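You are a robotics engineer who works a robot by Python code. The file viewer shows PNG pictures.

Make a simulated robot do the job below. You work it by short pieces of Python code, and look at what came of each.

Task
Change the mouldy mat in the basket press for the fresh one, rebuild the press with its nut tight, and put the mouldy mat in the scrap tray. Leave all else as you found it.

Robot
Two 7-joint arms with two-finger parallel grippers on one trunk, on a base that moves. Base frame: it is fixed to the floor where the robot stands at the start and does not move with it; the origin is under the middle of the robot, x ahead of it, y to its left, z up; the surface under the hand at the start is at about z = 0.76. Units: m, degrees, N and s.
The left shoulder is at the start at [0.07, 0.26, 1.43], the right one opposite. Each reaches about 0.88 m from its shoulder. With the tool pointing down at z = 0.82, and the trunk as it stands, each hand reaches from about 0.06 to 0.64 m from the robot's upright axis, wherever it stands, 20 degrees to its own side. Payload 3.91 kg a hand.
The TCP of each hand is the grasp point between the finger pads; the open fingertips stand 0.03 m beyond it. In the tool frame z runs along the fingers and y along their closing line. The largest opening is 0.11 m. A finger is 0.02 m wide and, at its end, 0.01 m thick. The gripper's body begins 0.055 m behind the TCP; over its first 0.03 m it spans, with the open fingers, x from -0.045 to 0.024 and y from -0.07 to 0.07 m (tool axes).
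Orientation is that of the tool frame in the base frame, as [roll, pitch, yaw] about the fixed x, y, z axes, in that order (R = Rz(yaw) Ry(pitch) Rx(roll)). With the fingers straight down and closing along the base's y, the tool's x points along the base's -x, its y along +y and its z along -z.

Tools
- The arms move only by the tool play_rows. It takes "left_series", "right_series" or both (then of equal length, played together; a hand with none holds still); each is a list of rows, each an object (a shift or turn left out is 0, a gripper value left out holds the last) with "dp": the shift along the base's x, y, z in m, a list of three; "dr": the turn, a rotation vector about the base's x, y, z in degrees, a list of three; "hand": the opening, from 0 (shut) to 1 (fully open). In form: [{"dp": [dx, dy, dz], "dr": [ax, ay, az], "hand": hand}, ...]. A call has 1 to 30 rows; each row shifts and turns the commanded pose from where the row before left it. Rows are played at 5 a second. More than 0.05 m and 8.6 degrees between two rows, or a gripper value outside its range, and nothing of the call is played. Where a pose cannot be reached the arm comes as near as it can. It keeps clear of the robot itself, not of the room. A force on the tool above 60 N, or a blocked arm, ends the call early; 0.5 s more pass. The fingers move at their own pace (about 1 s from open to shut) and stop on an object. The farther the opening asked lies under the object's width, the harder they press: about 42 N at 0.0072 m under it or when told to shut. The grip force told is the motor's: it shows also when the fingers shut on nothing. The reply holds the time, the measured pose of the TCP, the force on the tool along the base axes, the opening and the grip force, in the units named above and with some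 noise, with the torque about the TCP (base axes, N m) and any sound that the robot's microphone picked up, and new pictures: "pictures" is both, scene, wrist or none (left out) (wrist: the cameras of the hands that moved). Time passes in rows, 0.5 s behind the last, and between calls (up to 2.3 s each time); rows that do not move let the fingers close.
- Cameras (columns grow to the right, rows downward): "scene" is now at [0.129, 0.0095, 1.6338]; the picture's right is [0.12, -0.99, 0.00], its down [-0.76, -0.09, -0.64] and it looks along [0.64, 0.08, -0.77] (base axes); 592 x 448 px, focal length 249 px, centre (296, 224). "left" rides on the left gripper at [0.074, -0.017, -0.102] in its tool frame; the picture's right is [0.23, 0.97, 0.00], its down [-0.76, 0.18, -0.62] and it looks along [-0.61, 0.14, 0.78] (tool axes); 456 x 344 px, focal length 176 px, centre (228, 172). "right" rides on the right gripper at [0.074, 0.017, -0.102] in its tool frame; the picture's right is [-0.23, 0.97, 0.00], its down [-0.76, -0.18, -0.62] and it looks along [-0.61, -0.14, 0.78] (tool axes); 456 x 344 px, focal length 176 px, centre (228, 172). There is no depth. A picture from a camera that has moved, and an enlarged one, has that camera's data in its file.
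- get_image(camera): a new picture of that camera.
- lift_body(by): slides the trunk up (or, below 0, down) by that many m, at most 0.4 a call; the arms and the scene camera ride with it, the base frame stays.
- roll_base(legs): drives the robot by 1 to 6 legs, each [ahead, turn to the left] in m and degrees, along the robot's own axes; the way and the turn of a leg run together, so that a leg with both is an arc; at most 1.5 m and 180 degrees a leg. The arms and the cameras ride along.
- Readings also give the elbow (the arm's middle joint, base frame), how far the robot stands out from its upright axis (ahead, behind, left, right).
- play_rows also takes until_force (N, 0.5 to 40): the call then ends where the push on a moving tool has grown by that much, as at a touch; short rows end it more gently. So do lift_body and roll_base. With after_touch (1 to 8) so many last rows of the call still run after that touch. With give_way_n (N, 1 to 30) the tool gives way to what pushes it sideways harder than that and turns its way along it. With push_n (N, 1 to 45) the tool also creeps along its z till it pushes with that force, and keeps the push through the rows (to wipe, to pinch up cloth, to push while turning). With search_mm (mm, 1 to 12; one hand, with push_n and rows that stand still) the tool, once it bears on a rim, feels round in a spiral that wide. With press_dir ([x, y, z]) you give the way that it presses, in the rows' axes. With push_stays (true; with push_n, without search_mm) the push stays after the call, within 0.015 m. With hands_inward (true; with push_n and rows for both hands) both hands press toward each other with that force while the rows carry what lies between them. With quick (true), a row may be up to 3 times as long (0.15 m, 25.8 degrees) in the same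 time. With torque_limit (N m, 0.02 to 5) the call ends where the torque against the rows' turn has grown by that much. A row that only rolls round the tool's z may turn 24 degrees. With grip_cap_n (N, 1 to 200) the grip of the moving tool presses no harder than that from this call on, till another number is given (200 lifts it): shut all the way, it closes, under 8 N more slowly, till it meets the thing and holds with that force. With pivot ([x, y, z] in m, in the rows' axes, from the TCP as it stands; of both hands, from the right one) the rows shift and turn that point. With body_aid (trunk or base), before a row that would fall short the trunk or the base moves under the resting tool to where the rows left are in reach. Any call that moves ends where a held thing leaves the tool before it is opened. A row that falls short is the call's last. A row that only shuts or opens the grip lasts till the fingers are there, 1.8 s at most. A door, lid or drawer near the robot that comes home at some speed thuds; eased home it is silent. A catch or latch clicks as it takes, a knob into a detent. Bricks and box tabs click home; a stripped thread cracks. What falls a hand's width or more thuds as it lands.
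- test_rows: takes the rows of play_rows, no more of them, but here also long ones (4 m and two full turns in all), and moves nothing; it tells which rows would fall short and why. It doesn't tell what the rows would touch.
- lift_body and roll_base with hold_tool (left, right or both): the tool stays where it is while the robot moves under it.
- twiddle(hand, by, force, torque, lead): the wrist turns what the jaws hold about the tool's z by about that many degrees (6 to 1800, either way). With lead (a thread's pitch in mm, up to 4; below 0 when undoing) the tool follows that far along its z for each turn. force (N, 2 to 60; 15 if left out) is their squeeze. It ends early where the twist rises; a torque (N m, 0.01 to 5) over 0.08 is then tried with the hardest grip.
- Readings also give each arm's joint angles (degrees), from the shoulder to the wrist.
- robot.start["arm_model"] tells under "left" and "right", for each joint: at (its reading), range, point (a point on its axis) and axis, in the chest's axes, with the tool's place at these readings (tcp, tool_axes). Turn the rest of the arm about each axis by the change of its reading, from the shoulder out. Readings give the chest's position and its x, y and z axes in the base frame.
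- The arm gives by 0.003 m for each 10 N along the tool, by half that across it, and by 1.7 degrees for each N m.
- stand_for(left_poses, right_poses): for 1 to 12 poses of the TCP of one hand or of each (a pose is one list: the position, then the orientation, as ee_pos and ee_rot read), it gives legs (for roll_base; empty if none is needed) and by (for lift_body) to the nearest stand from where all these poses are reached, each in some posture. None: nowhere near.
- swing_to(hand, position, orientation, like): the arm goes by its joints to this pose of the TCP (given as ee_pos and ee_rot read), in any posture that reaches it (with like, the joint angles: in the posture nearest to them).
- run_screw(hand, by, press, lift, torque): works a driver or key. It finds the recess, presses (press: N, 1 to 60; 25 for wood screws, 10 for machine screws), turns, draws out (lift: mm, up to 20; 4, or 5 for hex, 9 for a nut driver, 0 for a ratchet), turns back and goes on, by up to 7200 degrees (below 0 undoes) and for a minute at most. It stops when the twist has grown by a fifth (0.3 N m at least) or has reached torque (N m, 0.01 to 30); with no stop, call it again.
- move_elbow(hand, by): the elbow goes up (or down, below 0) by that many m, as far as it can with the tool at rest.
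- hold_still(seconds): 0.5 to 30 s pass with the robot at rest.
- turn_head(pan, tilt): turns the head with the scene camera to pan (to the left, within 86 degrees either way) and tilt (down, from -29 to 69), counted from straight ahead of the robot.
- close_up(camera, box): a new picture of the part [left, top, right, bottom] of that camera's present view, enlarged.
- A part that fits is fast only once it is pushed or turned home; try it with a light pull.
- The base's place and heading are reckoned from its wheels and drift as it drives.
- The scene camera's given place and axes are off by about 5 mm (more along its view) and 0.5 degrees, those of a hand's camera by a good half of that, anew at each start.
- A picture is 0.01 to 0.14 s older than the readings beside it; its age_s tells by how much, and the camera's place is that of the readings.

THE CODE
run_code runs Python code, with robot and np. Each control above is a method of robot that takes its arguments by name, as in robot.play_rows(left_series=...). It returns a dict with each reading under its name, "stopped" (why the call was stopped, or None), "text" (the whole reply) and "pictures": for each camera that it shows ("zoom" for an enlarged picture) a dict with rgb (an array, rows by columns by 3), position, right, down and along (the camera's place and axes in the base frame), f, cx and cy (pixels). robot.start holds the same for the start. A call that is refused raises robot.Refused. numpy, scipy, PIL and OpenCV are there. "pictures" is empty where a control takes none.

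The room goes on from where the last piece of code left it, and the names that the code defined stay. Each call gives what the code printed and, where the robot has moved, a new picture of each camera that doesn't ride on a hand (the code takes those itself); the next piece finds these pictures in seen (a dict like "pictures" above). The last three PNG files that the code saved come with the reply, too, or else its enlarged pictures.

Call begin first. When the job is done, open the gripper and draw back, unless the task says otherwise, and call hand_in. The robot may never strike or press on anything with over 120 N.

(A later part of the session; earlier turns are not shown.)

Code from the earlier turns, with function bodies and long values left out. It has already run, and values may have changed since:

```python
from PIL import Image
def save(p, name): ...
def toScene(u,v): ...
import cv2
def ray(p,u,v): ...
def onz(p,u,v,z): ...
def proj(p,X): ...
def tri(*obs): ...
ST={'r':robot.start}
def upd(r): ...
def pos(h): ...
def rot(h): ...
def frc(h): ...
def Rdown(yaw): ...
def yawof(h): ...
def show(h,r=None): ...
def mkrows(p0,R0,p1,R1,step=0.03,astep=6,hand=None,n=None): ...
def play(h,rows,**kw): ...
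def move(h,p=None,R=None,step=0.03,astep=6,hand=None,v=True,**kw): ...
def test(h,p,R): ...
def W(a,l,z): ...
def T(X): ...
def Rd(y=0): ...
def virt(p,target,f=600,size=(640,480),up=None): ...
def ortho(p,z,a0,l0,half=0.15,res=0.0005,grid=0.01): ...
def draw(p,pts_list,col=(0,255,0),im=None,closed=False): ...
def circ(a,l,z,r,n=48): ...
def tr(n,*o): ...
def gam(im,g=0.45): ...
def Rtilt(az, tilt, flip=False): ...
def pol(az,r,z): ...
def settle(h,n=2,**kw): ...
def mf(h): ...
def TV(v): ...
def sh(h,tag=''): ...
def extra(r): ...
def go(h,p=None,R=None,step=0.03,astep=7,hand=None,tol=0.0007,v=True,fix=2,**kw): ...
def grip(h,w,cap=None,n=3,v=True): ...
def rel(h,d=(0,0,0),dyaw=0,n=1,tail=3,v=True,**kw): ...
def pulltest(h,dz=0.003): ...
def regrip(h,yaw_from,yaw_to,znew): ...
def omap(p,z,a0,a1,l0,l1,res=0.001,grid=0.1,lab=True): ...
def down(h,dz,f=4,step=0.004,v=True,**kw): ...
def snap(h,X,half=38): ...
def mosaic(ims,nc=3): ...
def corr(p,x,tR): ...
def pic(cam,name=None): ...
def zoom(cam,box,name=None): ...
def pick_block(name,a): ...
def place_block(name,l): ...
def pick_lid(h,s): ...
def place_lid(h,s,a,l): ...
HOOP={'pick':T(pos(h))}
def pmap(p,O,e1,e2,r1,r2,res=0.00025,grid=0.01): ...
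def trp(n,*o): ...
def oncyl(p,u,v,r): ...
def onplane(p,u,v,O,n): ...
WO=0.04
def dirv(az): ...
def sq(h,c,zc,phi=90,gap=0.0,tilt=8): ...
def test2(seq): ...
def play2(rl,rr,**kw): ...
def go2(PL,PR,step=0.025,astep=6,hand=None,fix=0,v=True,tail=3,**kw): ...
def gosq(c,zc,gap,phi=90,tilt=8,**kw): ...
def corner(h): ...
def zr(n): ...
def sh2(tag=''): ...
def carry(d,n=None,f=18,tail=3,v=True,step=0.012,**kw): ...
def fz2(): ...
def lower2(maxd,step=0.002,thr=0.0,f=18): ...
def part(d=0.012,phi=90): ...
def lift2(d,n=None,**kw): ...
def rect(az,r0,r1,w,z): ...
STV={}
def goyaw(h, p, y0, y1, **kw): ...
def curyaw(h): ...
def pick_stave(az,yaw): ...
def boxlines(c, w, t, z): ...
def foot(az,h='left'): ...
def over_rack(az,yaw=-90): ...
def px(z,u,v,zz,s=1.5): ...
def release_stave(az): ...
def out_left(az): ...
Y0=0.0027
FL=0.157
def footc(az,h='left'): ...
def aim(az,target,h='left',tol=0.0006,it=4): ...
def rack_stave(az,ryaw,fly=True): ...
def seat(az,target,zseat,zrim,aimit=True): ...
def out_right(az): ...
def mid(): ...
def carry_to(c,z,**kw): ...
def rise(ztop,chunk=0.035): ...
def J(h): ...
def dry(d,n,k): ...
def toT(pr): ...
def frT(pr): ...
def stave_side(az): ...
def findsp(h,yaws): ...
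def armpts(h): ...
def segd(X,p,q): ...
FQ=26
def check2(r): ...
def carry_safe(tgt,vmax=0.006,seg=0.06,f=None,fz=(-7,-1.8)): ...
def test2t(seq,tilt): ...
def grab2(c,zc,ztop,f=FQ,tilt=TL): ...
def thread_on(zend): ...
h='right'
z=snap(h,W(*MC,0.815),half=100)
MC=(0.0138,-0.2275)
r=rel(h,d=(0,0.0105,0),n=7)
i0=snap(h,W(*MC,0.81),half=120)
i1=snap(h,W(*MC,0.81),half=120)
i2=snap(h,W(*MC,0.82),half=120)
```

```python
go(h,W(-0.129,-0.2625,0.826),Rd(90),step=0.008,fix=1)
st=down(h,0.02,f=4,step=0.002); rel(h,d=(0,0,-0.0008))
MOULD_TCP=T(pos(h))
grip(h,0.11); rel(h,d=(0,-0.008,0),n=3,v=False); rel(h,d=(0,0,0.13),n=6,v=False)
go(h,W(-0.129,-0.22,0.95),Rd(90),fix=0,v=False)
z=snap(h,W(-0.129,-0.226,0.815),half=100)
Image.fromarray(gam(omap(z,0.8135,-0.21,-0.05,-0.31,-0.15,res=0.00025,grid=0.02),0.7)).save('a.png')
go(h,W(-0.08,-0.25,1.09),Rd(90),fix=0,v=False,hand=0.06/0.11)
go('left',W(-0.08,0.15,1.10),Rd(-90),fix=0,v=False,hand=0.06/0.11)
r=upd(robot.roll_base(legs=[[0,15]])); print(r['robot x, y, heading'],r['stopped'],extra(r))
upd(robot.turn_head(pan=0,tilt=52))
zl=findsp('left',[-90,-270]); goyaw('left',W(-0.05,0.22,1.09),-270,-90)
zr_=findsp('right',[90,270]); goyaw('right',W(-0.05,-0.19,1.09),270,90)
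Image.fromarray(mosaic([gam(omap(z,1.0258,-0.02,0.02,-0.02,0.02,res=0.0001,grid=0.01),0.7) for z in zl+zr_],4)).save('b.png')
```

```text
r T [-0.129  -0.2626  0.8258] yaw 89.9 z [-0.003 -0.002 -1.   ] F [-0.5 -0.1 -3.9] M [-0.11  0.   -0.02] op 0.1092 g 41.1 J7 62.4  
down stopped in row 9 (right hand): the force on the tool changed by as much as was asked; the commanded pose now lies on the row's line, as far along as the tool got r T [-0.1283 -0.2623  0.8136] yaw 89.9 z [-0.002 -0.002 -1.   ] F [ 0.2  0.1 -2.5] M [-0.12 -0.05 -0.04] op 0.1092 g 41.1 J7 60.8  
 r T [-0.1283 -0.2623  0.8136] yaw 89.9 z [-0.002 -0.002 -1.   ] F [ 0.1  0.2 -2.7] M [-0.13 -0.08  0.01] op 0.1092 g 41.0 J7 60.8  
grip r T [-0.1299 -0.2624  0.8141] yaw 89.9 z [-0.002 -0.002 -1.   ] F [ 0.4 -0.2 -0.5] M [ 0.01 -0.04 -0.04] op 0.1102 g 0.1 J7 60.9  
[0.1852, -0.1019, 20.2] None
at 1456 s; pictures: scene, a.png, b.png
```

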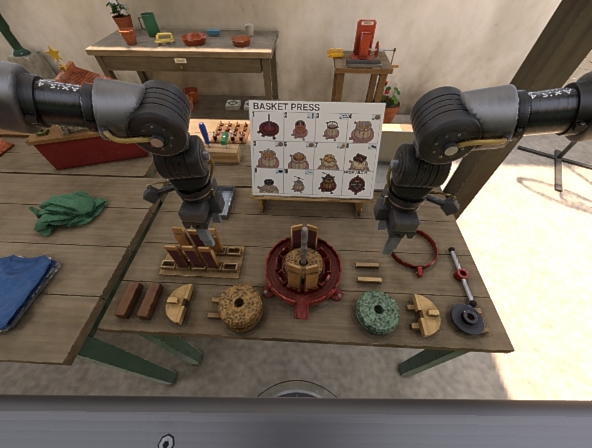

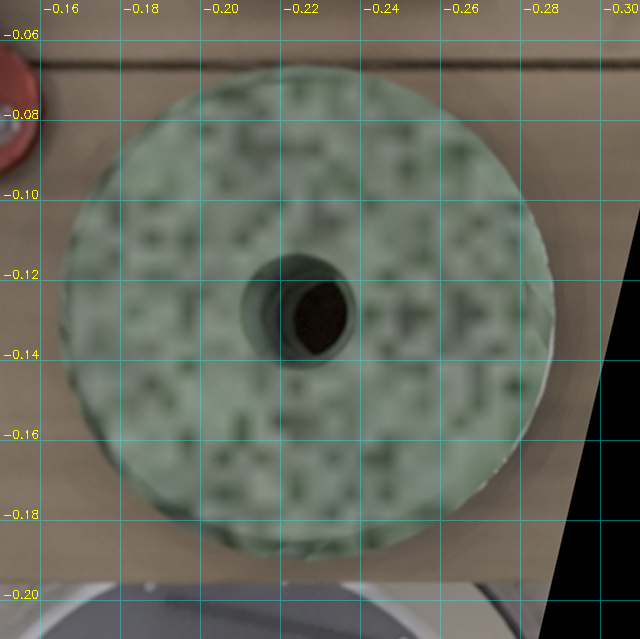

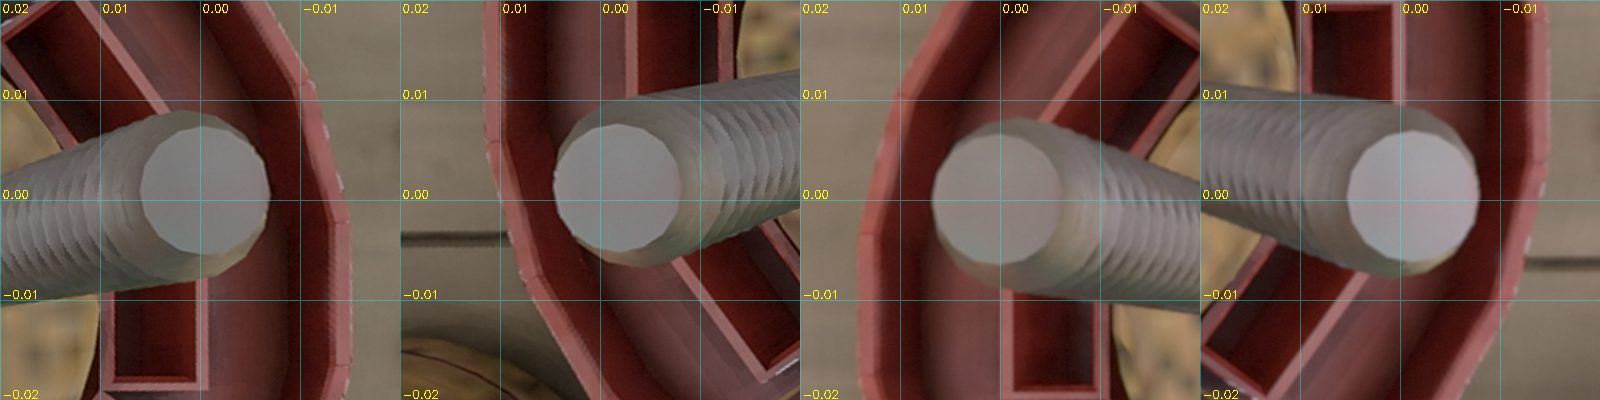

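```python
P0=W(0.0007,-0.0008,0)
SC=(-0.138,0.1828)
gosq((-0.05,0.03),1.07,0.02,hand=WO/0.11,v=False)
gosq(SC,1.03,0.012,v=False)
gosq(SC,0.87,0.0,v=False)
m=mid(); dry(((-0.11-m[0])/24,(0.165-m[1])/24,(1.066-m[2])/24),4,6)
m=mid(); dry((-m[0]/24,-m[1]/24,0),4,6)
```

```text
1.3s [-0.133  0.18   0.902] d [0.0003 0.1138 0.0006] [  85.3   40.  -118.8  118.2  -55.   -15.    70.3] [  84.1  -12.7 -115.1   89.1  -58.3   -7.1  103.3] 1.3432 
1.2s [-0.129  0.178  0.936] d [ 0.0026  0.114  -0.0021] [  89.3   40.3 -117.1  120.9  -58.2  -11.9   73.6] [  87.5  -11.5 -112.    92.1  -60.9   -5.2  105.1] 1.3432 
1.1s [-0.124  0.175  0.969] d [-0.0008  0.1133 -0.0012] [  93.4   40.5 -115.2  123.6  -61.3   -8.3   77. ] [  90.9  -10.3 -108.8   94.7  -63.3   -2.8  106.7] 1.3432 
1.2s [-0.12   0.171  1.002] d [-0.0016  0.1128  0.0021] [  97.6   40.3 -114.1  125.1  -63.    -4.5   79.5] [  94.8   -9.3 -107.6   96.6  -63.6    0.3  108. ] 1.3461 
1.2s [-0.116  0.168  1.035] d [0.0018 0.1157 0.0003] [ 101.6   40.4 -111.9  126.4  -65.3    0.    81.7] [  98.1   -8.1 -104.5   98.6  -65.8    3.2  109.2] 1.3461 
1.3s [-0.11   0.166  1.067] d [-0.0015  0.1123  0.0011] [ 105.4   40.  -109.7  126.9  -67.3    4.7   83.5] [ 101.3   -7.1 -101.8   98.9  -67.6    6.6  109.2] 1.3461 
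1.3s [-0.092  0.139  1.067] d [-0.0013  0.114   0.0022] [ 106.    35.  -110.1  122.8  -66.     6.2   84.7] [ 101.6   -2.4 -102.1  100.5  -67.7    7.1  106.2] 1.3425 
1.4s [-0.074  0.111  1.066] d [0.0013 0.1119 0.0008] [ 105.    30.1 -109.1  117.8  -65.9    7.1   85. ] [ 102.2    1.5 -103.8  101.4  -66.5    7.8  103.1] 1.3424 
1.4s [-0.055  0.083  1.066] d [-0.0007  0.1125 -0.0011] [ 104.    25.3 -108.3  112.1  -66.     8.2   84.5] [ 102.3    5.6 -104.5  101.5  -66.6    8.3   99. ] 1.3424 
1.3s [-0.037  0.057  1.066] d [0.0004 0.1125 0.0001] [ 104.3   20.6 -108.8  106.6  -65.    10.    84.1] [ 102.5    9.3 -105.4  100.8  -66.6    9.2   94.7] 1.3402 
2.0s [-0.018  0.028  1.068] d [ 0.0001  0.1127 -0.0011] [ 103.4   15.7 -108.4  100.   -65.2   11.5   82.9] [ 102.9   12.8 -107.4   99.8  -65.6   10.2   90.1] 1.3439 
1.8s [0.    0.    1.067] d [-0.0005  0.1137  0.0005] [ 102.8   10.9 -108.3   92.8  -65.4   13.3   81. ] [ 103.    15.9 -108.4   98.   -65.6   11.3   85.2] 1.3439
at 1479 s; pictures: scene
```

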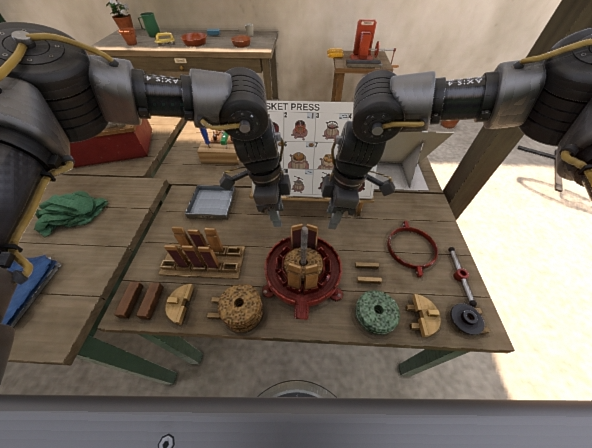

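```python
def put_mat(zc,zbot,zfloor):
    gosq(SC,1.05,0.016,tilt=6,v=False)
    grab2(SC,zc,0.95,tilt=6)
    off=mid()[2]-zbot; print('off',off)
    m=mid(); carry_safe([m[0],m[1],m[2]+0.02],vmax=0.004)
    carry_safe([-0.11,0.165,1.066],vmax=0.005)
    carry_safe([0.0003,-0.0003,1.066],vmax=0.005)
    thread_on(zfloor+off+0.006)
    ok=lower2(0.016,step=0.0015,f=FQ); print('seated at',mid()[2]-off); assert ok
    part(0.022); lift2((0,0,0.03),n=4,until_force=6)
    gosq((0,0),1.07,0.025,tilt=6,v=False)
put_mat(0.821,0.80,0.8486)
zs=zoom('scene',[245,215,355,298],'a.png')
```

```text
sq l T [-0.1404  0.2517  0.8507] yaw -89.7 z [-0.003 -0.072 -0.997] F [ 0.2 21.8  3. ] M [ 0.71 -0.01 -0.01] op 0.0407 g 0.4 J7 63.4  
sq r T [-0.1381  0.1141  0.851 ] yaw 90.1 z [-0.002  0.066 -0.998] F [ -1.9 -22.2   4.5] M [-0.69  0.09  0.09] op 0.0404 g 1.2 J7 92.4  
   mid [-0.1393  0.1828  0.8216] span 0.1135 dz -0.0002
off 0.021610336902649574
[-0.1376  0.1825  0.8386] span 0.1128 dz -0.0004 sq 26 Fsum [ 0.1  0.2 -3.5] ch 1.3527 
[-0.1308  0.1784  0.8973] span 0.1124 dz -0.0012 sq 26 Fsum [ 0.1 -0.4 -3.8] ch 1.3527 
[-0.1233  0.1726  0.9566] span 0.1138 dz 0.0001 sq 26 Fsum [ 0.  -0.  -3.9] ch 1.3528 
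[-0.1152  0.1691  1.0163] span 0.1122 dz 0.0005 sq 26 Fsum [-0.3 -0.4 -3.3] ch 1.3527 
[-0.1109  0.1662  1.0661] span 0.1127 dz 0.0021 sq 26 Fsum [ 0.1 -0.3 -3.9] ch 1.3527 
[-0.076   0.1163  1.0656] span 0.1122 dz 0.0008 sq 26 Fsum [-0.1 -0.  -3.7] ch 1.3527 
[-0.0445  0.0654  1.0655] span 0.1126 dz -0.0014 sq 26 Fsum [-0.2 -0.2 -3.2] ch 1.3527 
[-0.0098  0.0163  1.065 ] span 0.1121 dz 0.0003 sq 26 Fsum [ 0.1  0.3 -3.8] ch 1.3527 
[ 0.0001 -0.0009  1.0668] span 0.1127 dz -0.0009 sq 26 Fsum [-0.5  0.3 -3.4] ch 1.3528 
[-0.0002 -0.0002  1.0566] span 0.1117 dz -0.0002 sq 27 Fsum [ 0.   0.5 -3.3] ch 1.3544 
[-0.0003 -0.0004  1.0493] span 0.1112 dz -0.0001 sq 26 Fsum [ 0.1 -0.4 -3.5] ch 1.3544 
[ 0.0004 -0.0009  1.046 ] span 0.1125 dz -0.0006 sq 26 Fsum [-0.9 -0.1 -4.4] ch 1.3545 
[ 0.0006 -0.0005  1.0387] span 0.1131 dz 0.0000 sq 26 Fsum [ 0.6 -0.3 -3.7] ch 1.3545 
[ 0.0006 -0.0003  1.0351] span 0.1123 dz -0.0017 sq 26 Fsum [-0.7 -0.5 -3.5] ch 1.3545 
[ 0.0007 -0.0005  1.0256] span 0.1126 dz -0.0003 sq 26 Fsum [ 0.1  0.2 -3.6] ch 1.3544 
[-0.0003 -0.0003  1.0127] span 0.1118 dz 0.0002 sq 26 Fsum [-0.1 -0.1 -4.1] ch 1.3544 
[0.0011 0.0003 0.9841] span 0.1119 dz 0.0002 sq 25 Fsum [ 0.9 -0.3 -3.9] ch 1.3545 
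[ 0.0005 -0.0005  0.9716] span 0.1136 dz -0.0009 sq 26 Fsum [-0.5  0.3 -4.2] ch 1.3544 
[-0.0009 -0.0005  0.9605] span 0.1131 dz -0.0017 sq 26 Fsum [-0.2 -0.2 -4.3] ch 1.3544 
[ 0.0012 -0.0005  0.9454] span 0.1121 dz 0.0000 sq 26 Fsum [ 0.1 -0.4 -4.3] ch 1.3545 
[-0.0003 -0.0003  0.9096] span 0.1107 dz 0.0000 sq 26 Fsum [ 0.1  0.4 -3.8] ch 1.3544 
[0.0008 0.0004 0.8799] span 0.1129 dz -0.0004 sq 26 Fsum [ 0.   0.4 -3.6] ch 1.3545 
[ 0.0002 -0.0011  0.8765] span 0.1123 dz -0.0010 sq 26 Fsum [-0.  -0.  -4.1] ch 1.3544 
  z 0.8751 Fz -4.1;  z 0.8743 Fz -4.0;  z 0.8734 Fz -2.6;  z 0.8731 Fz 2.0;
seated at 0.8514687187507252
part l T [-0.0019  0.0758  0.9023] yaw -89.8 z [-0.003 -0.108 -0.994] F [-0.1 -0.2  0.2] M [0.   0.   0.01] op 0.0408 g 0.0 J7 65.6  
part r T [-0.0011 -0.0791  0.9016] yaw 90.0 z [-0.     0.105 -0.995] F [-0.2  0.  -0.1] M [ 0.    0.01 -0.01] op 0.0404 g 0.1 J7 67.8  
   mid [-0.0015 -0.0017  0.8732] span 0.1286 dz 0.0007
at 1554 s; pictures: scene, a.png
```

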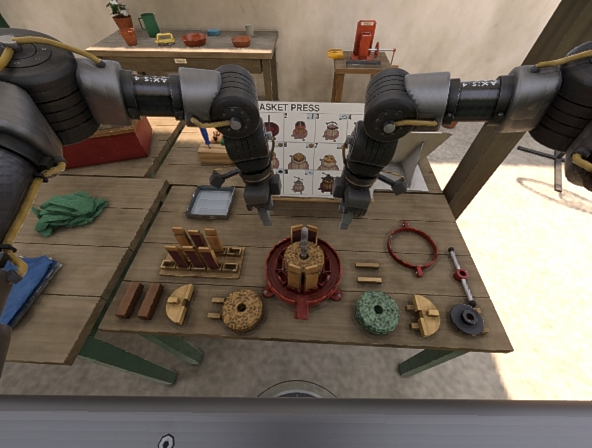

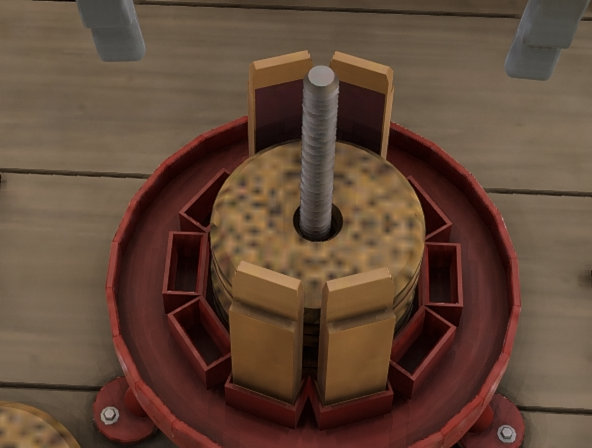

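```python
SC=(-0.1378,0.183)
put_mat(0.782,0.76,0.891)
go('right',W(-0.08,-0.38,1.05),Rd(90),fix=0,v=False)
go('left',pol(108,0.2,1.05),Rtilt(108,30),fix=0,hand=1,v=False)
go('left',pol(108,0.125,0.925),Rtilt(108,30),fix=0)
M2=snap('left',pol(100,0.06,0.87),half=85)
M2v=virt(M2,pol(100,0.06,0.87),f=900,size=(800,700))
im=draw(M2v,[circ(0,0,z,0.0607)[6:22] for z in (0.843,0.8685,0.908)])
Image.fromarray(gam(im,0.7)).save('a.png')
```

```text
sq l T [-0.1388  0.2518  0.8097] yaw -89.8 z [ 0.011 -0.064 -0.998] F [ 2.  22.1  2.9] M [ 0.73 -0.04  0.09] op 0.0406 g 1.1 J7 58.5  
sq r T [-0.1372  0.1151  0.8105] yaw 90.2 z [-0.005  0.066 -0.998] F [ -2.2 -22.1   5.1] M [-0.66  0.17  0.09] op 0.0404 g 0.9 J7 86.5  
   mid [-0.1379  0.1835  0.7808] span 0.1128 dz -0.0008
off 0.020819300654233652
[-0.1368  0.1832  0.798 ] span 0.1137 dz 0.0002 sq 26 Fsum [-0.7 -0.7 -3.8] ch 1.3457 
[-0.1315  0.1789  0.8577] span 0.1126 dz -0.0002 sq 26 Fsum [ 0.2  0.4 -3.4] ch 1.3457 
[-0.1262  0.175   0.9183] span 0.1130 dz 0.0007 sq 26 Fsum [-0.8  0.4 -3.7] ch 1.3457 
[-0.1204  0.1706  0.9774] span 0.1119 dz 0.0021 sq 26 Fsum [ 0.1  0.3 -3.7] ch 1.3457 
[-0.1127  0.1666  1.0382] span 0.1124 dz 0.0004 sq 26 Fsum [-0.1 -0.1 -4.1] ch 1.3457 
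[-0.1101  0.1655  1.0667] span 0.1127 dz -0.0000 sq 26 Fsum [-0.3 -0.3 -3.9] ch 1.3457 
[-0.0766  0.1152  1.0662] span 0.1125 dz 0.0007 sq 26 Fsum [ 0.1  0.4 -3.5] ch 1.3457 
[-0.0436  0.0655  1.0658] span 0.1118 dz -0.0016 sq 26 Fsum [ 0.2 -0.1 -4. ] ch 1.3457 
[-0.0093  0.016   1.0658] span 0.1138 dz -0.0009 sq 26 Fsum [-0.3 -0.4 -3.4] ch 1.3457 
[ 0.0006 -0.0003  1.0659] span 0.1117 dz -0.0012 sq 26 Fsum [-0.1 -0.5 -3.2] ch 1.3457 
[0.0002 0.0001 1.0558] span 0.1129 dz -0.0018 sq 25 Fsum [ 0.2  0.  -3. ] ch 1.3457 
[-0.0004 -0.0001  1.0502] span 0.1131 dz -0.0016 sq 26 Fsum [-0.3  0.1 -3.9] ch 1.3457 
[ 0.0005 -0.0006  1.0448] span 0.1130 dz -0.0009 sq 26 Fsum [-0.4  0.2 -3.5] ch 1.3457 
[ 0.0005 -0.0006  1.0395] span 0.1120 dz -0.0009 sq 26 Fsum [ 0.4  0.4 -3.7] ch 1.3457 
[0.0011 0.0004 1.035 ] span 0.1122 dz -0.0006 sq 25 Fsum [ 0.3 -0.2 -4. ] ch 1.3457 
[-0.0006 -0.0008  1.0267] span 0.1136 dz -0.0018 sq 26 Fsum [-0.1 -0.1 -3.7] ch 1.3457 
[0.0007 0.0009 1.0106] span 0.1117 dz -0.0003 sq 25 Fsum [ 0.5  0.2 -3.6] ch 1.3457 
[-0.0014 -0.001   0.9849] span 0.1117 dz -0.0012 sq 26 Fsum [ 0.2 -0.2 -4.6] ch 1.3457 
[ 0.0016 -0.0004  0.9715] span 0.1131 dz -0.0006 sq 27 Fsum [-0.1  0.5 -3.6] ch 1.3457 
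[ 0.0006 -0.0001  0.9605] span 0.1124 dz -0.0011 sq 25 Fsum [-0.   0.1 -3.7] ch 1.3457 
[ 0.0007 -0.      0.9447] span 0.1126 dz -0.0006 sq 26 Fsum [-0.1 -0.1 -4. ] ch 1.3457 
[-0.0006 -0.0013  0.9177] span 0.1117 dz -0.0016 sq 26 Fsum [ 0.1 -0.3 -3. ] ch 1.3457 
  z 0.9156 Fz -3.9;  z 0.9140 Fz -3.6;  z 0.9130 Fz -3.8;  z 0.9121 Fz -2.7;  z 0.9118 Fz 1.0;
seated at 0.8910183955164255
part l T [-0.0012  0.0797  0.9426] yaw -90.2 z [ 0.005 -0.105 -0.995] F [0.1 0.2 0. ] M [0.   0.01 0.01] op 0.0404 g 0.0 J7 69.0  
part r T [ 0.0008 -0.0798  0.9436] yaw 90.0 z [-0.002  0.105 -0.995] F [ 0.2  0.1 -0.3] M [0.02 0.02 0.03] op 0.04 g 0.0 J7 71.1  
   mid [-0.0002 -0.      0.9143] span 0.1333 dz -0.001
 l T [-0.0395  0.1187  0.9256] yaw -72.1 z [ 0.157 -0.475 -0.866] F [-0.2 -0.5 -0.6] M [-0.01  0.03 -0.02] op 0.1099 g 0.1 J7 74.5
at 1635 s; pictures: scene, a.png
```

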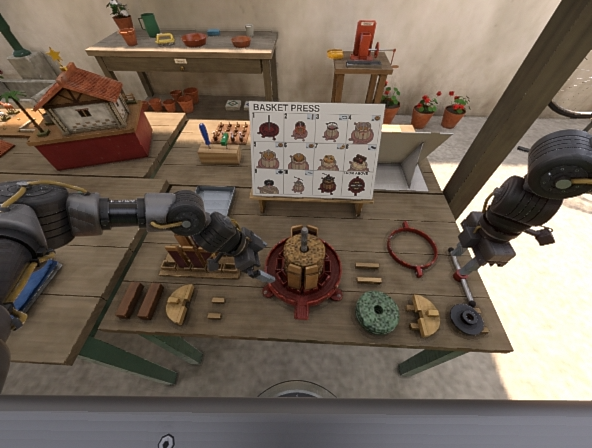

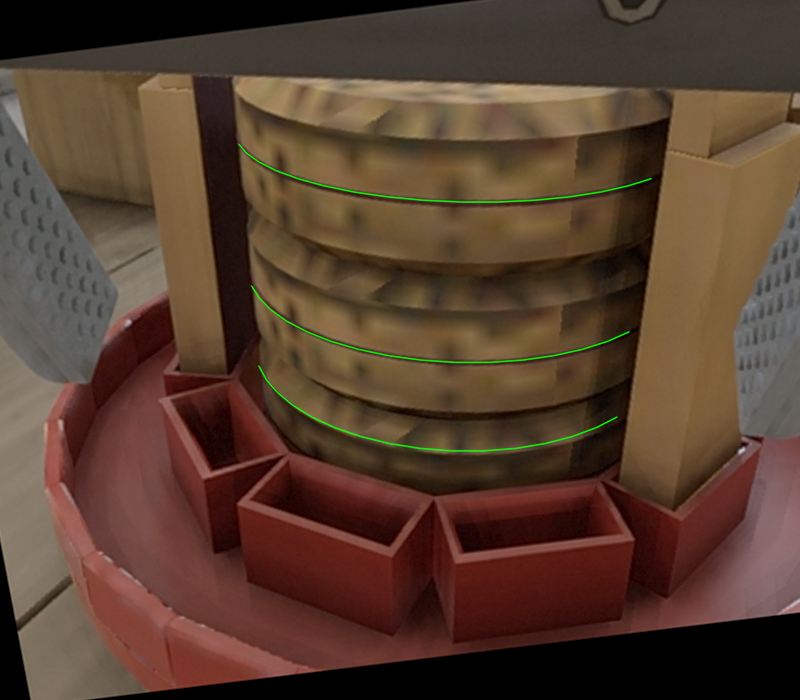

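```python
go('left',pol(108,0.18,1.02),Rtilt(108,15),fix=0,v=False)
go('left',W(0.04,0.36,1.02),Rd(-90),fix=0,v=False)
K1=snap('left',W(0.04,0.36,0.911),half=110)
goyaw('left',W(0.04,0.36,1.02),-90,-270)
K2=snap('left',W(0.04,0.36,0.911),half=110)
goyaw('left',W(0.04,0.36,1.05),-270,-90)
ims=[]
for z in (K1,K2):
    q=dict(z); q['rgb']=draw(z,[boxlines(STV[az]['rackT'][0][:2],0.036,0.010,0.911) for az in STV])
    ims.append(gam(omap(q,0.911,-0.02,0.10,0.27,0.45,res=0.00025,grid=0.02),0.7))
Image.fromarray(np.hstack(ims)).save('a.png')
for az in STV: print(az,STV[az]['rackT'][0],STV[az]['pickT'][0],STV[az]['side'])
```

```text
90 [0.0728 0.416  0.9237] [-0.0009  0.0732  0.9634] -1.0
54 [0.0682 0.3607 0.9224] [0.0435 0.0588 0.965 ] 1.0
126 [0.072  0.3074 0.9227] [-0.0431  0.0585  0.9651] -1.0
-126 [0.004  0.4128 0.9233] [-0.043  -0.0587  0.9653] 1.0
-90 [0.0048 0.3596 0.9224] [-0.0001 -0.072   0.9642] 1.0
-54 [0.0038 0.309  0.9224] [ 0.0433 -0.0589  0.9654] 1.0
at 1652 s; pictures: scene, a.png
```

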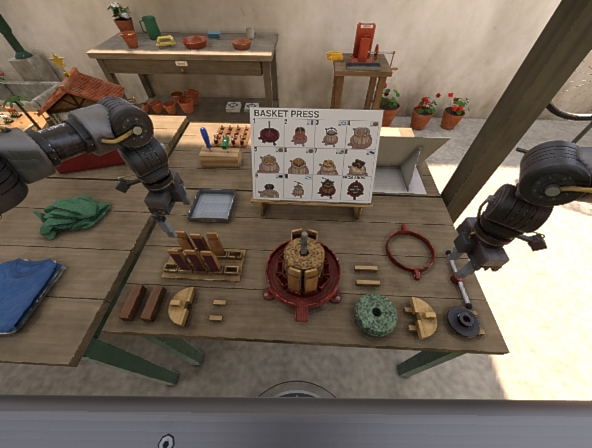

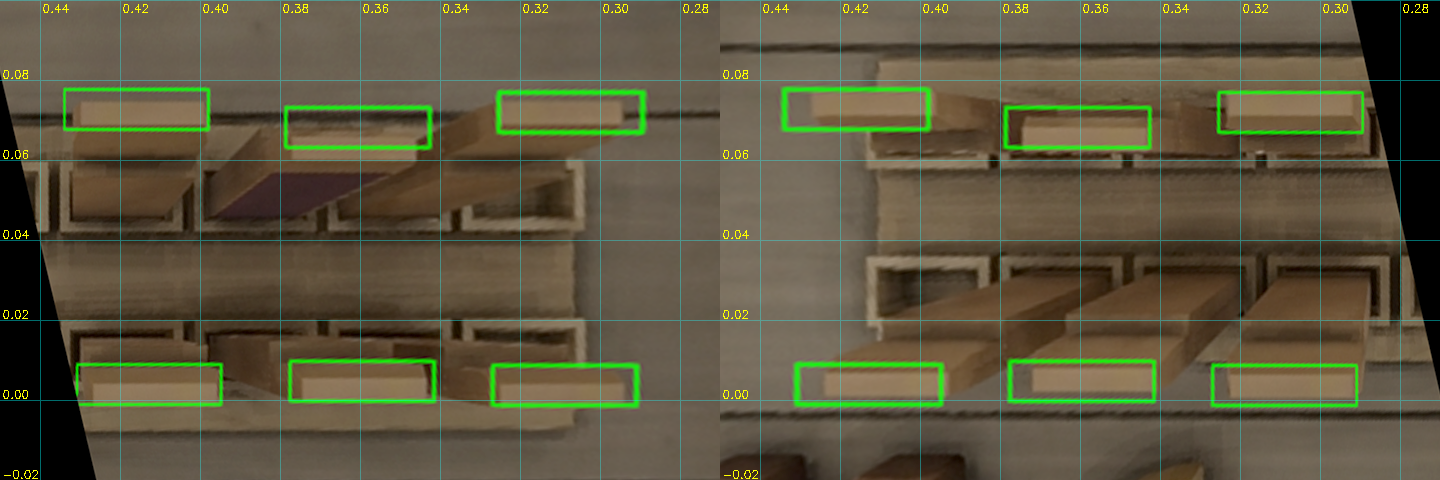

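```python
RS=0.0762
def unrack(az):
    h='left'; p=STV[az]['rackT'][0]+[0,-0.001,0]; R=Rd(-90)
    goyaw(h,W(p[0],p[1],1.09),curyaw(h),-90,hand=0.024/0.11)
    go(h,W(p[0],p[1],0.96),R,step=0.02,v=False)
    r=go(h,W(p[0],p[1],0.923),R,step=0.006,until_force=3,fix=2); assert not r['stopped']
    grip(h,0.0,cap=200,n=4); assert 0.006<ST['r']['left_opening']<0.012
    STV[az]['zg']=pos(h)[2]
    r=rel(h,d=(0,0,0.028),n=7,until_force=10,v=False); assert not r['stopped']
    rel(h,d=(0,0,0.185),n=8,v=False)
def over_socket(az):
    h='left'; yaw=STV[az]['yaw']; R=Rd(yaw)
    if az<0:
        goyaw(h,W(-0.11,0.12,1.135),curyaw(h),yaw); go(h,W(-0.11,-0.07,1.135),R,fix=0,v=False)
        go(h,pol(az,0.079,1.135),R,fix=0,v=False)
    else: goyaw(h,pol(az,0.079,1.135),curyaw(h),yaw)
    r=go(h,pol(az,0.078,1.02),R,step=0.012,until_force=3,v=False,fix=1); assert not r['stopped'], r['stopped']
    r=go(h,pol(az,RS-Y0,0.996),R,step=0.006,until_force=3,v=False,fix=1); assert not r['stopped'], r['stopped']
    aim(az,pol(az,RS,0)); sh(h)
    return look_socket(az)
def look_socket(az):
    z=snap('left',pol(az,RS,0.84),half=38)
    s=stave_side(az); ft=np.array([pos('left')+rot('left').apply([STV[az].get('x0',0)+sx*0.018,s*Y0+sy*0.008,FL]) for sx,sy in [(1,1),(1,-1),(-1,-1),(-1,1),(1,1)]])
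    z['vis']=cv2.resize(gam(np.hstack([z['rgb'],draw(z,[ft],(255,255,0),draw(z,[rect(az,RS-0.009,RS+0.009,0.039,0.836)]))]),0.6),None,fx=1.5,fy=1.5)
    return z
unrack(-54); z=over_socket(-54); Image.fromarray(z['vis']).save('a.png')
```

```text
l T [0.0022 0.3088 0.9235] yaw -90.2 z [ 0.003 -0.002 -1.   ] F [ 0.  -0.1  0.2] M [ 0.    0.   -0.01] op 0.0235 g 0.0 J7 51.1  
grip l T [0.0023 0.3089 0.9234] yaw -89.9 z [ 0.003  0.003 -1.   ] F [0.  0.1 0.3] M [ 0.06 -0.02 -0.02] op 0.0079 g 41.8 J7 51.5  
aim err [ 0.0015 -0.0001]
 l T [ 0.0417 -0.0598  0.9959] yaw -144.5 z [ 0.     0.002 -1.   ] F [ 0.2 -0.1 -0.3] M [-0.05  0.01  0.  ] op 0.0079 g 42.2 J7 18.6
at 1686 s; pictures: scene, a.png
```

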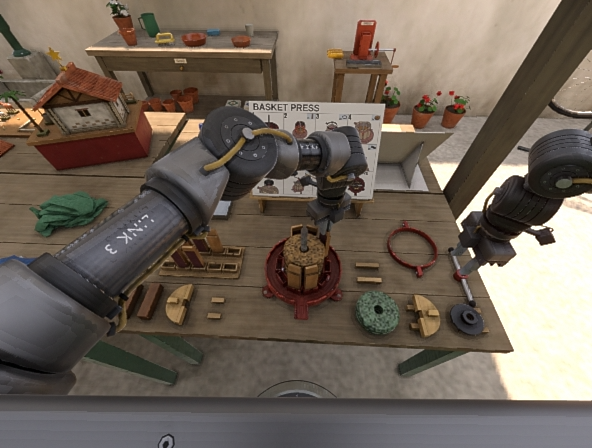

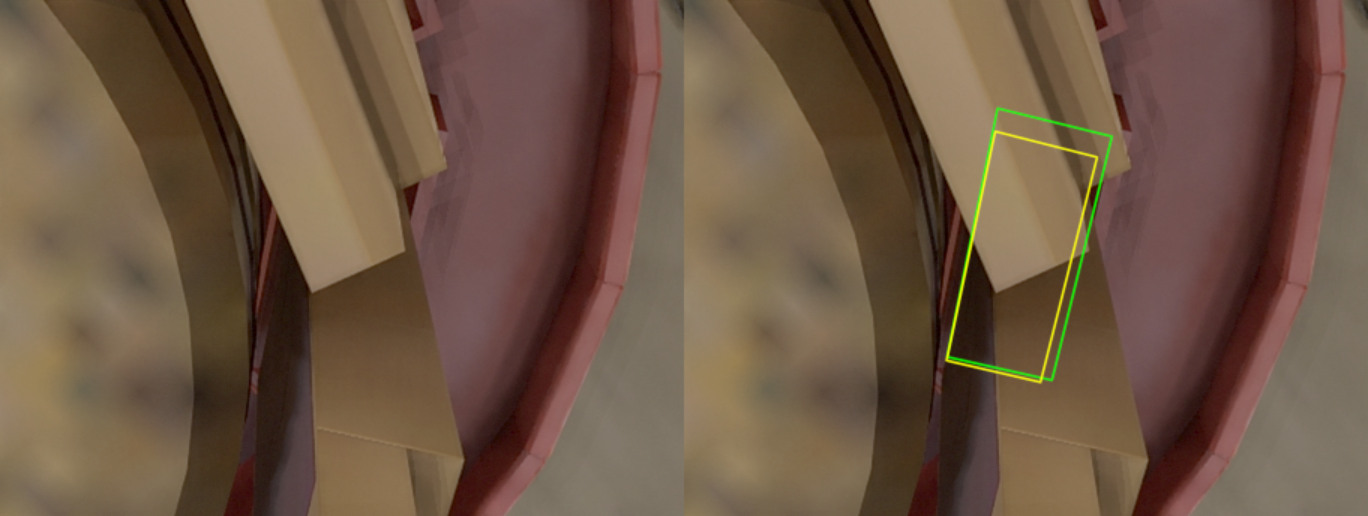

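```python
def insert(az):
    h='left'; d=dirv(az); t=dirv(az+90); zseat=STV[az]['zg']+0.042
    offs=[(0,0),(0,0.0016),(0,-0.0016),(0.0013,0),(-0.0013,0),(0.0013,0.002),(0.0013,-0.002),(-0.0013,0.002),(-0.0013,-0.002)]
    for k,(dr,dt) in enumerate(offs):
        aim(az,pol(az,RS,0)+dr*d+dt*t,it=3)
        for j in range(4):
            st=down(h,pos(h)[2]-zseat+0.008,f=3.5 if j==0 else 6,step=0.003,v=False)
            e=footc(az)-pol(az,RS,0); print('try',k,j,'z %.4f'%pos(h)[2],'foot r,t',round(e@d,4),round(e@t,4),'F',TV(mf(h)).round(1),bool(st))
            if st and pos(h)[2]<zseat+0.003: return True
            if pos(h)[2]>zseat+0.024: break
            F=TV(mf(h)); F[2]=0; n=np.linalg.norm(F)
            if n>0.3: rel(h,d=F/n*min(0.0015,n*0.001),v=False)
        rel(h,d=(0,0,zseat+0.032-pos(h)[2]),n=3,v=False)
    return False
def let_go(az):
    h='left'; rel(h,d=(0,0,-0.0005),v=False); STV[az]['end']=T(pos(h))
    grip(h,0.021,v=False); rel(h,d=(0,0,0.03),n=5,v=False,until_force=5); rel(h,d=(0,0,0.09),n=4,v=False)
    if az<0: go(h,W(0,0.12,1.10),rot(h),fix=0,v=False)
ok=insert(-54); print(ok)
if ok: let_go(-54)
zs=zoom('scene',[245,215,355,298],'a.png')
```

```text
aim err [-0.0009  0.0005]
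try 0 0 z 0.9647 foot r,t 0.0014 0.001 F [0.4 0.2 0.7] True
True
at 1700 s; pictures: scene, a.png
```

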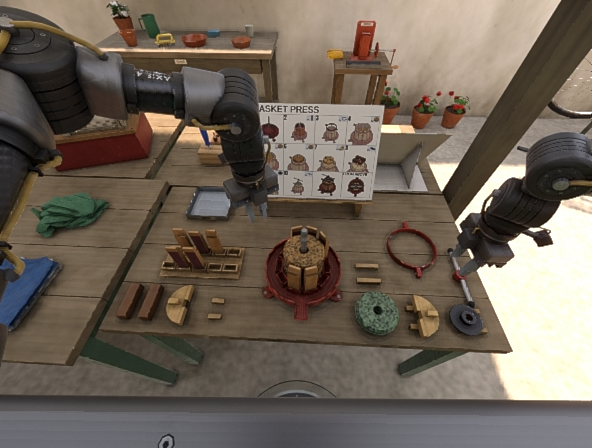

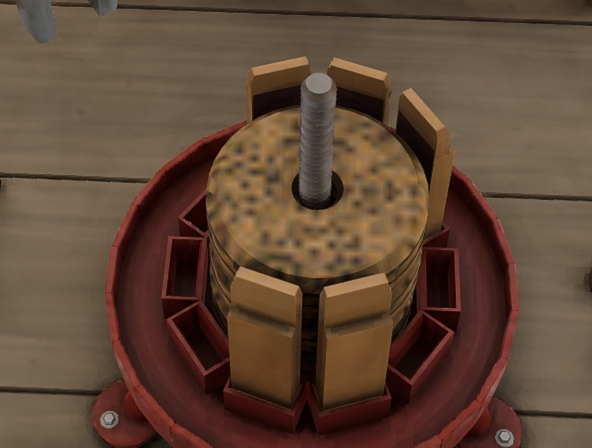

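```python
for az in (-90,-126):
    unrack(az); z=over_socket(az); STV[az]['vis']=z['vis']
    ok=insert(az); print(az,ok)
    if not ok: break
    let_go(az)
zs=zoom('scene',[245,215,355,298],'a.png')
```

```text
l T [0.0048 0.3588 0.9228] yaw -89.8 z [-0.002 -0.    -1.   ] F [0.6 0.3 0. ] M [-0.04  0.02 -0.01] op 0.0238 g 0.1 J7 46.8  
grip l T [0.0051 0.3587 0.9227] yaw -89.8 z [-0.002 -0.    -1.   ] F [0.3 0.2 0.4] M [ 0.05 -0.04  0.04] op 0.0078 g 41.8 J7 46.8  
aim err [ 0.0002 -0.0004]
 l T [-0.0005 -0.0739  0.9963] yaw -180.0 z [ 0.002  0.005 -1.   ] F [-0.   0.1 -0.5] M [ 0.01  0.02 -0.02] op 0.0078 g 42.1 J7 -8.2  
aim err [ 0.0002 -0.0004]
try 0 0 z 0.9633 foot r,t 0.0004 0.0006 F [-0.6 -1.4  0.4] True
-90 True
 l T [0.0046 0.413  0.9216] yaw -89.9 z [ 0.    -0.002 -1.   ] F [-0.4  0.1  0.2] M [ 0.01 -0.03 -0.03] op 0.0239 g 0.0 J7 38.1  
grip l T [0.0047 0.413  0.9214] yaw -90.3 z [ 0. -0. -1.] F [0.  0.1 0.1] M [0.01 0.04 0.  ] op 0.0075 g 41.4 J7 37.6  
aim err [ 0.0004 -0.0008]
 l T [-0.0437 -0.0583  0.9969] yaw 144.1 z [ 0.    -0.002 -1.   ] F [ 0.4  0.1 -0.5] M [ 0.01  0.01 -0.03] op 0.0075 g 41.9 J7 -34.2  
aim err [0.0005 0.0004]
try 0 0 z 0.9639 foot r,t 0.0018 -0.0013 F [-0.7  0.5  0.1] True
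-126 True
at 1795 s; pictures: scene, a.png
```

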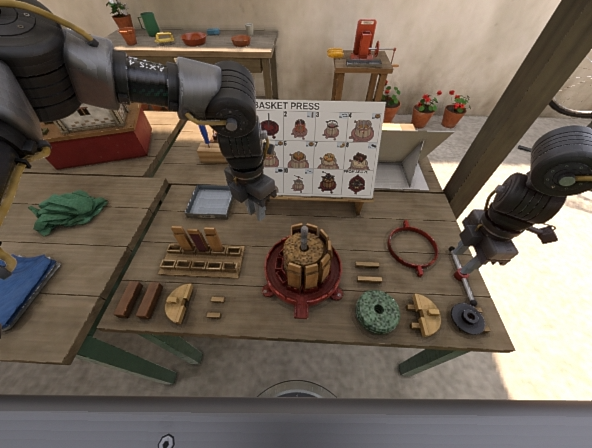

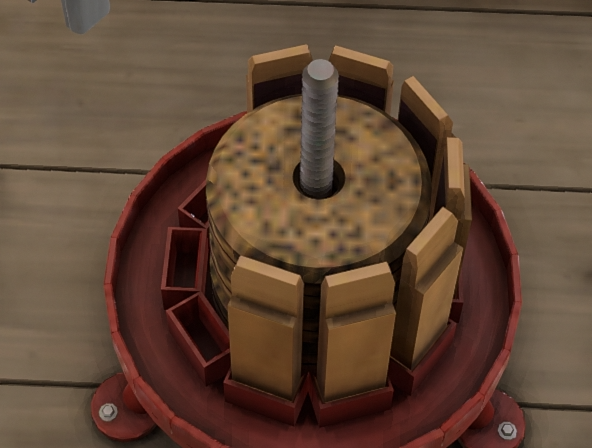

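```python
for az in (126,54,90):
    unrack(az); z=over_socket(az); STV[az]['vis']=z['vis']
    ok=insert(az); print(az,ok)
    if not ok: break
    let_go(az)
if ok:
    goyaw('left',W(0,0,1.09),curyaw('left'),-90,hand=1)
    z=snap('left',W(0,0,0.95),half=100)
    q=dict(z); q['rgb']=draw(z,[rect(az,0.0675,0.0745,0.032,0.951) for az in range(18,378,36)])
    Image.fromarray(gam(omap(q,0.951,-0.09,0.09,-0.09,0.09,res=0.00025,grid=0.02),0.7)).save('b.png')
    go('left',W(-0.1,0.25,1.08),Rd(-90),fix=0,v=False)
zs=zoom('scene',[245,215,355,298],'a.png')
```

```text
l T [0.0734 0.3078 0.9238] yaw -90.3 z [ 0.002  0.005 -1.   ] F [ 0.1 -0.1  0.2] M [0.01 0.03 0.01] op 0.0238 g 0.0 J7 43.2  
grip l T [0.0735 0.3078 0.9237] yaw -90.3 z [ 0.     0.005 -1.   ] F [-0.1 -0.   0.1] M [0.01 0.06 0.03] op 0.0081 g 41.5 J7 43.2  
aim err [ 0.0001 -0.0005]
 l T [-0.0432  0.0598  0.9964] yaw -144.0 z [-0.001  0.001 -1.   ] F [ 0.1  0.3 -0.4] M [-0.02 -0.    0.  ] op 0.0081 g 42.3 J7 35.1  
aim err [ 0.0001 -0.0005]
try 0 0 z 0.9858 foot r,t 0.0018 -0.0003 F [-0.4  0.7  0.2] True
try 0 1 z 0.9646 foot r,t 0.0017 -0.0 F [-1.1  0.1  0.4] True
126 True
 l T [0.068  0.3596 0.9235] yaw -89.9 z [ 0.  0. -1.] F [ 0.1  0.  -0.2] M [0.01 0.01 0.  ] op 0.0239 g 0.1 J7 38.2  
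grip l T [0.0683 0.3582 0.9228] yaw -89.9 z [ 0.    -0.002 -1.   ] F [ 0.1 -0.2 -0. ] M [-0.01  0.03 -0.01] op 0.0079 g 41.9 J7 38.1  
aim err [ 0.0002 -0.0002]
 l T [0.0425 0.06   0.9949] yaw -36.3 z [ 0.003 -0.002 -1.   ] F [ 0.2  0.3 -0.8] M [-0.01 -0.02  0.  ] op 0.0079 g 41.7 J7 126.2  
aim err [ 0.0002 -0.0002]
try 0 0 z 0.9857 foot r,t -0.0012 -0.0003 F [1.  0.1 0.1] True
try 0 1 z 0.9662 foot r,t 0.0012 -0.0014 F [1.  0.1 0.5] True
54 True
 l T [0.0729 0.4161 0.9237] yaw -90.1 z [-0.002  0.002 -1.   ] F [ 0.2 -0.1 -0.1] M [ 0.02 -0.01 -0.02] op 0.0238 g 0.0 J7 31.2  
grip l T [0.0729 0.4165 0.9236] yaw -90.1 z [ 0.005  0.002 -1.   ] F [-0.2  0.1  0.6] M [ 0.02  0.06 -0.03] op 0.0078 g 41.6 J7 31.4  
aim err [0.0001 0.0001]
 l T [-0.0006  0.0731  0.9943] yaw -179.9 z [ 0.003  0.002 -1.   ] F [ 0.1 -0.  -0.3] M [-0.01  0.    0.02] op 0.0077 g 42.3 J7 -7.3  
aim err [0.0001 0.0001]
try 0 0 z 0.9860 foot r,t -0.0006 0.0005 F [0.5 1.1 0.2] True
try 0 1 z 0.9657 foot r,t 0.0018 -0.0001 F [-0.5  0.5  0.8] True
90 True
at 1932 s; pictures: scene, b.png, a.png
```

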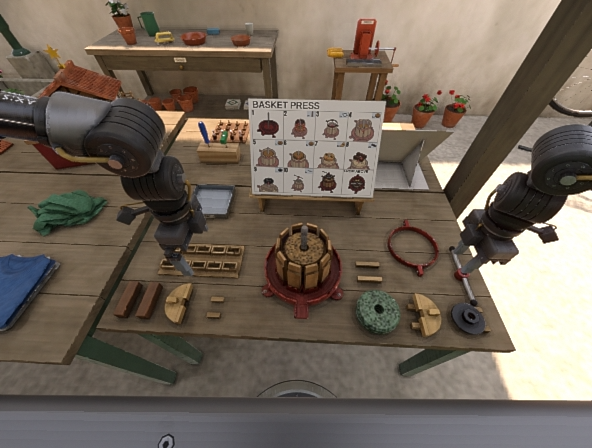

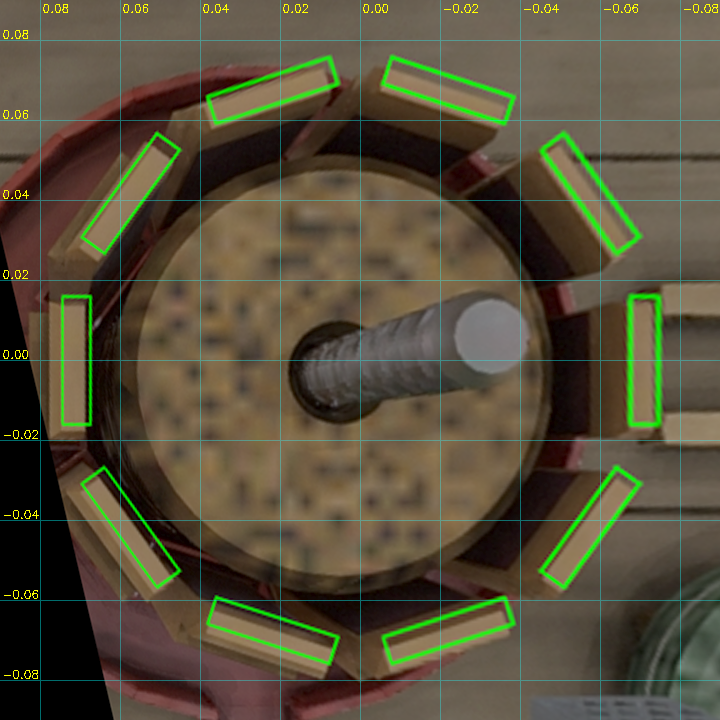

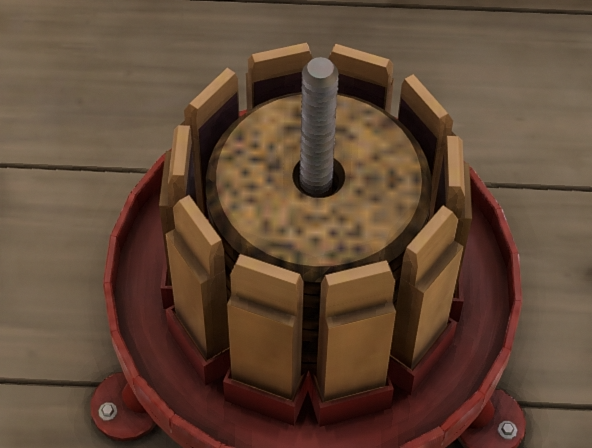

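```python
h='right'; print(HOOP['placeT'][0],HOOP['pick'])
go(h,W(0.08,-0.40,0.97),Rd(0),fix=0,hand=1)
z=snap(h,W(0.11,-0.40,0.78),half=110); HZ=z
q=dict(z); q['rgb']=draw(z,[circ(0.1297,-0.4008,0.782,0.085)])
Image.fromarray(omap(q,0.782,0.0,0.26,-0.51,-0.29,res=0.0003,grid=0.02)).save('a.png')
```

```text
[ 0.0306 -0.4008  0.7939] [ 0.0006 -0.0991  0.9553]
 r T [ 0.0824 -0.4009  0.9681] yaw 0.2 z [-0.     0.003 -1.   ] F [ 0.3 -0.1  0.3] M [-0.05  0.02 -0.02] op 0.1098 g 0.0 J7 120.6
at 1935 s; pictures: scene, a.png
```

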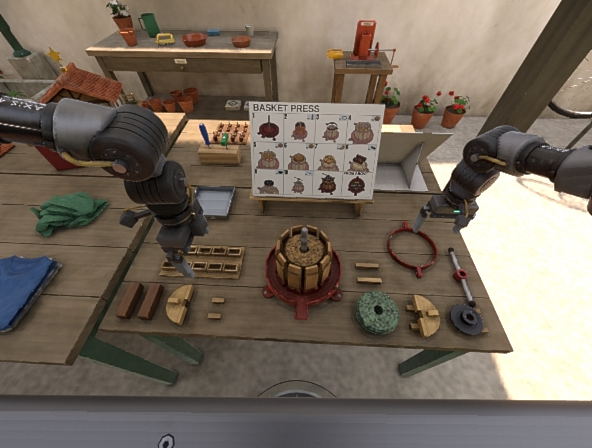

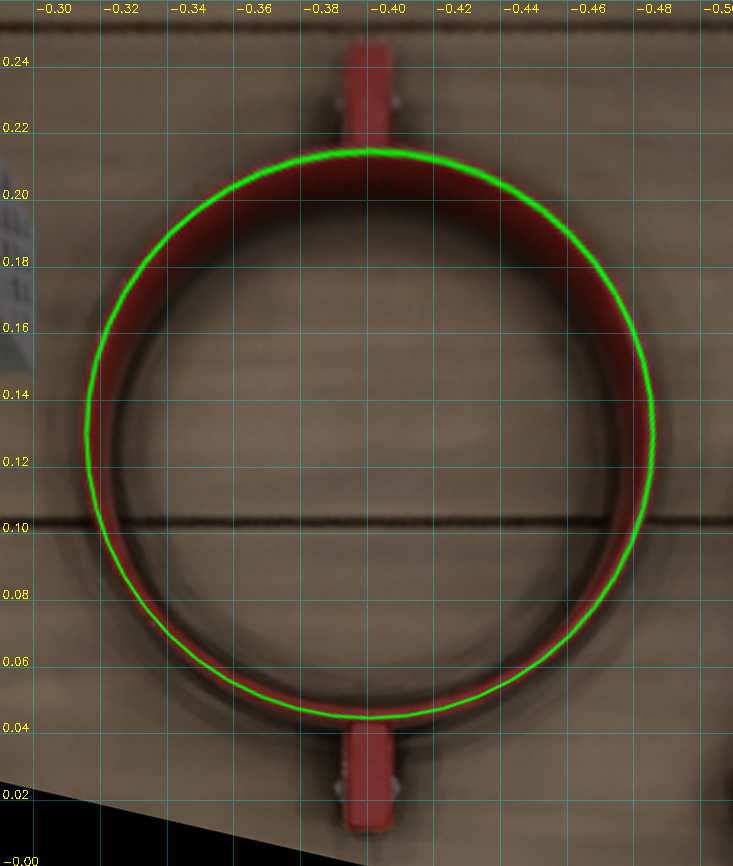

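```python
go(h,W(0.0306,-0.4004,0.83),Rd(0),hand=0.04/0.11,v=False)
r=go(h,W(0.0306,-0.4004,0.7939),Rd(0),step=0.006,until_force=4); assert not r['stopped']
grip(h,0.0,cap=200,n=4)
HOFF=rot(h).inv().apply(W(0.130,-0.4003,0.760)-pos(h)); print(HOFF)
rel(h,d=(0,0,0.02),n=5); rel(h,d=(0,0,0.09),n=6,v=False)
go(h,W(-0.01,-0.32,1.08),Rd(50),step=0.02,astep=4,fix=0,v=False)
go(h,W(0,-0.0995,1.085),Rd(90),step=0.02,astep=4,fix=1)
go(h,W(0,-0.0995,0.994),Rd(90),step=0.01,until_force=4,fix=2)
def hoopc(): return T(pos('right')+rot('right').apply(HOFF))
print(hoopc())
zs=zoom('scene',[258,215,352,286],'a.png')
```

```text
r T [ 0.0312 -0.3995  0.7949] yaw -0.1 z [-0.002 -0.003 -1.   ] F [0.4 0.2 0.2] M [-0.01 -0.01 -0.01] op 0.0405 g 0.1 J7 116.3  
grip r T [ 0.0314 -0.3997  0.7947] yaw -0.1 z [-0.002 -0.003 -1.   ] F [-0.  -0.3  0.2] M [ 0.   -0.05  0.  ] op 0.0136 g 43.0 J7 116.3  
[-0.0987 -0.0003  0.0345]
 r T [ 0.0319 -0.3995  0.8148] yaw -0.1 z [-0.005  0.    -1.   ] F [-0.3 -0.1 -3.8] M [-0.02  0.44 -0.02] op 0.0136 g 41.8 J7 117.6  
 r T [-0.0004 -0.1     1.0847] yaw 90.3 z [-0.007 -0.005 -1.   ] F [ 0.2  0.  -4. ] M [-0.38 -0.01 -0.03] op 0.0136 g 42.0 J7 84.1  
 r T [ 0.0009 -0.0988  0.9938] yaw 90.1 z [ 0.003 -0.002 -1.   ] F [-0.   0.3 -4.5] M [-0.4   0.    0.01] op 0.0136 g 42.3 J7 81.0  
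[ 0.0011 -0.0002  0.9591]
at 1963 s; pictures: scene, a.png
```

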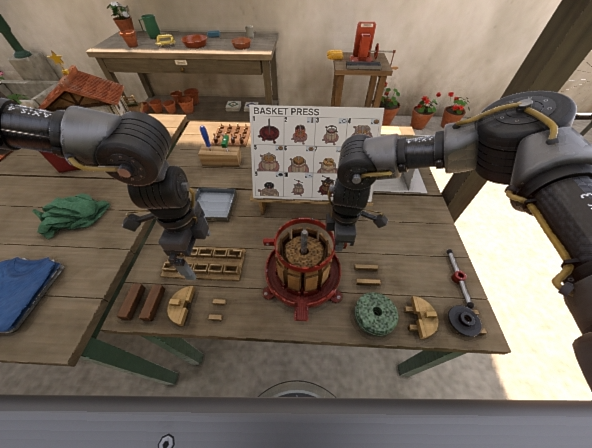

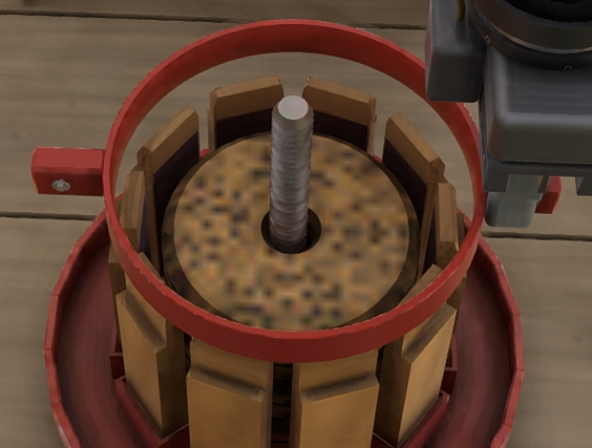

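```python
for j in range(3):
    st=down(h,pos(h)[2]-0.950,f=3,step=0.002); print(hoopc())
    if pos(h)[2]<0.961 or j==2: break
    break
zs=zoom('scene',[258,215,352,286],'a.png')
```

```text
down stopped in row 19 (right hand): the force on the tool changed by as much as was asked; the commanded pose now lies on the row's line, as far along as the tool got r T [-0.0001 -0.0993  0.9577] yaw 90.1 z [ 0.003  0.002 -1.   ] F [-0.2 -0.1 -3.6] M [-0.38  0.04 -0.01] op 0.0136 g 42.3 J7 78.9  
[ 0.0001 -0.0006  0.9233]
at 1968 s; pictures: scene, a.png
```

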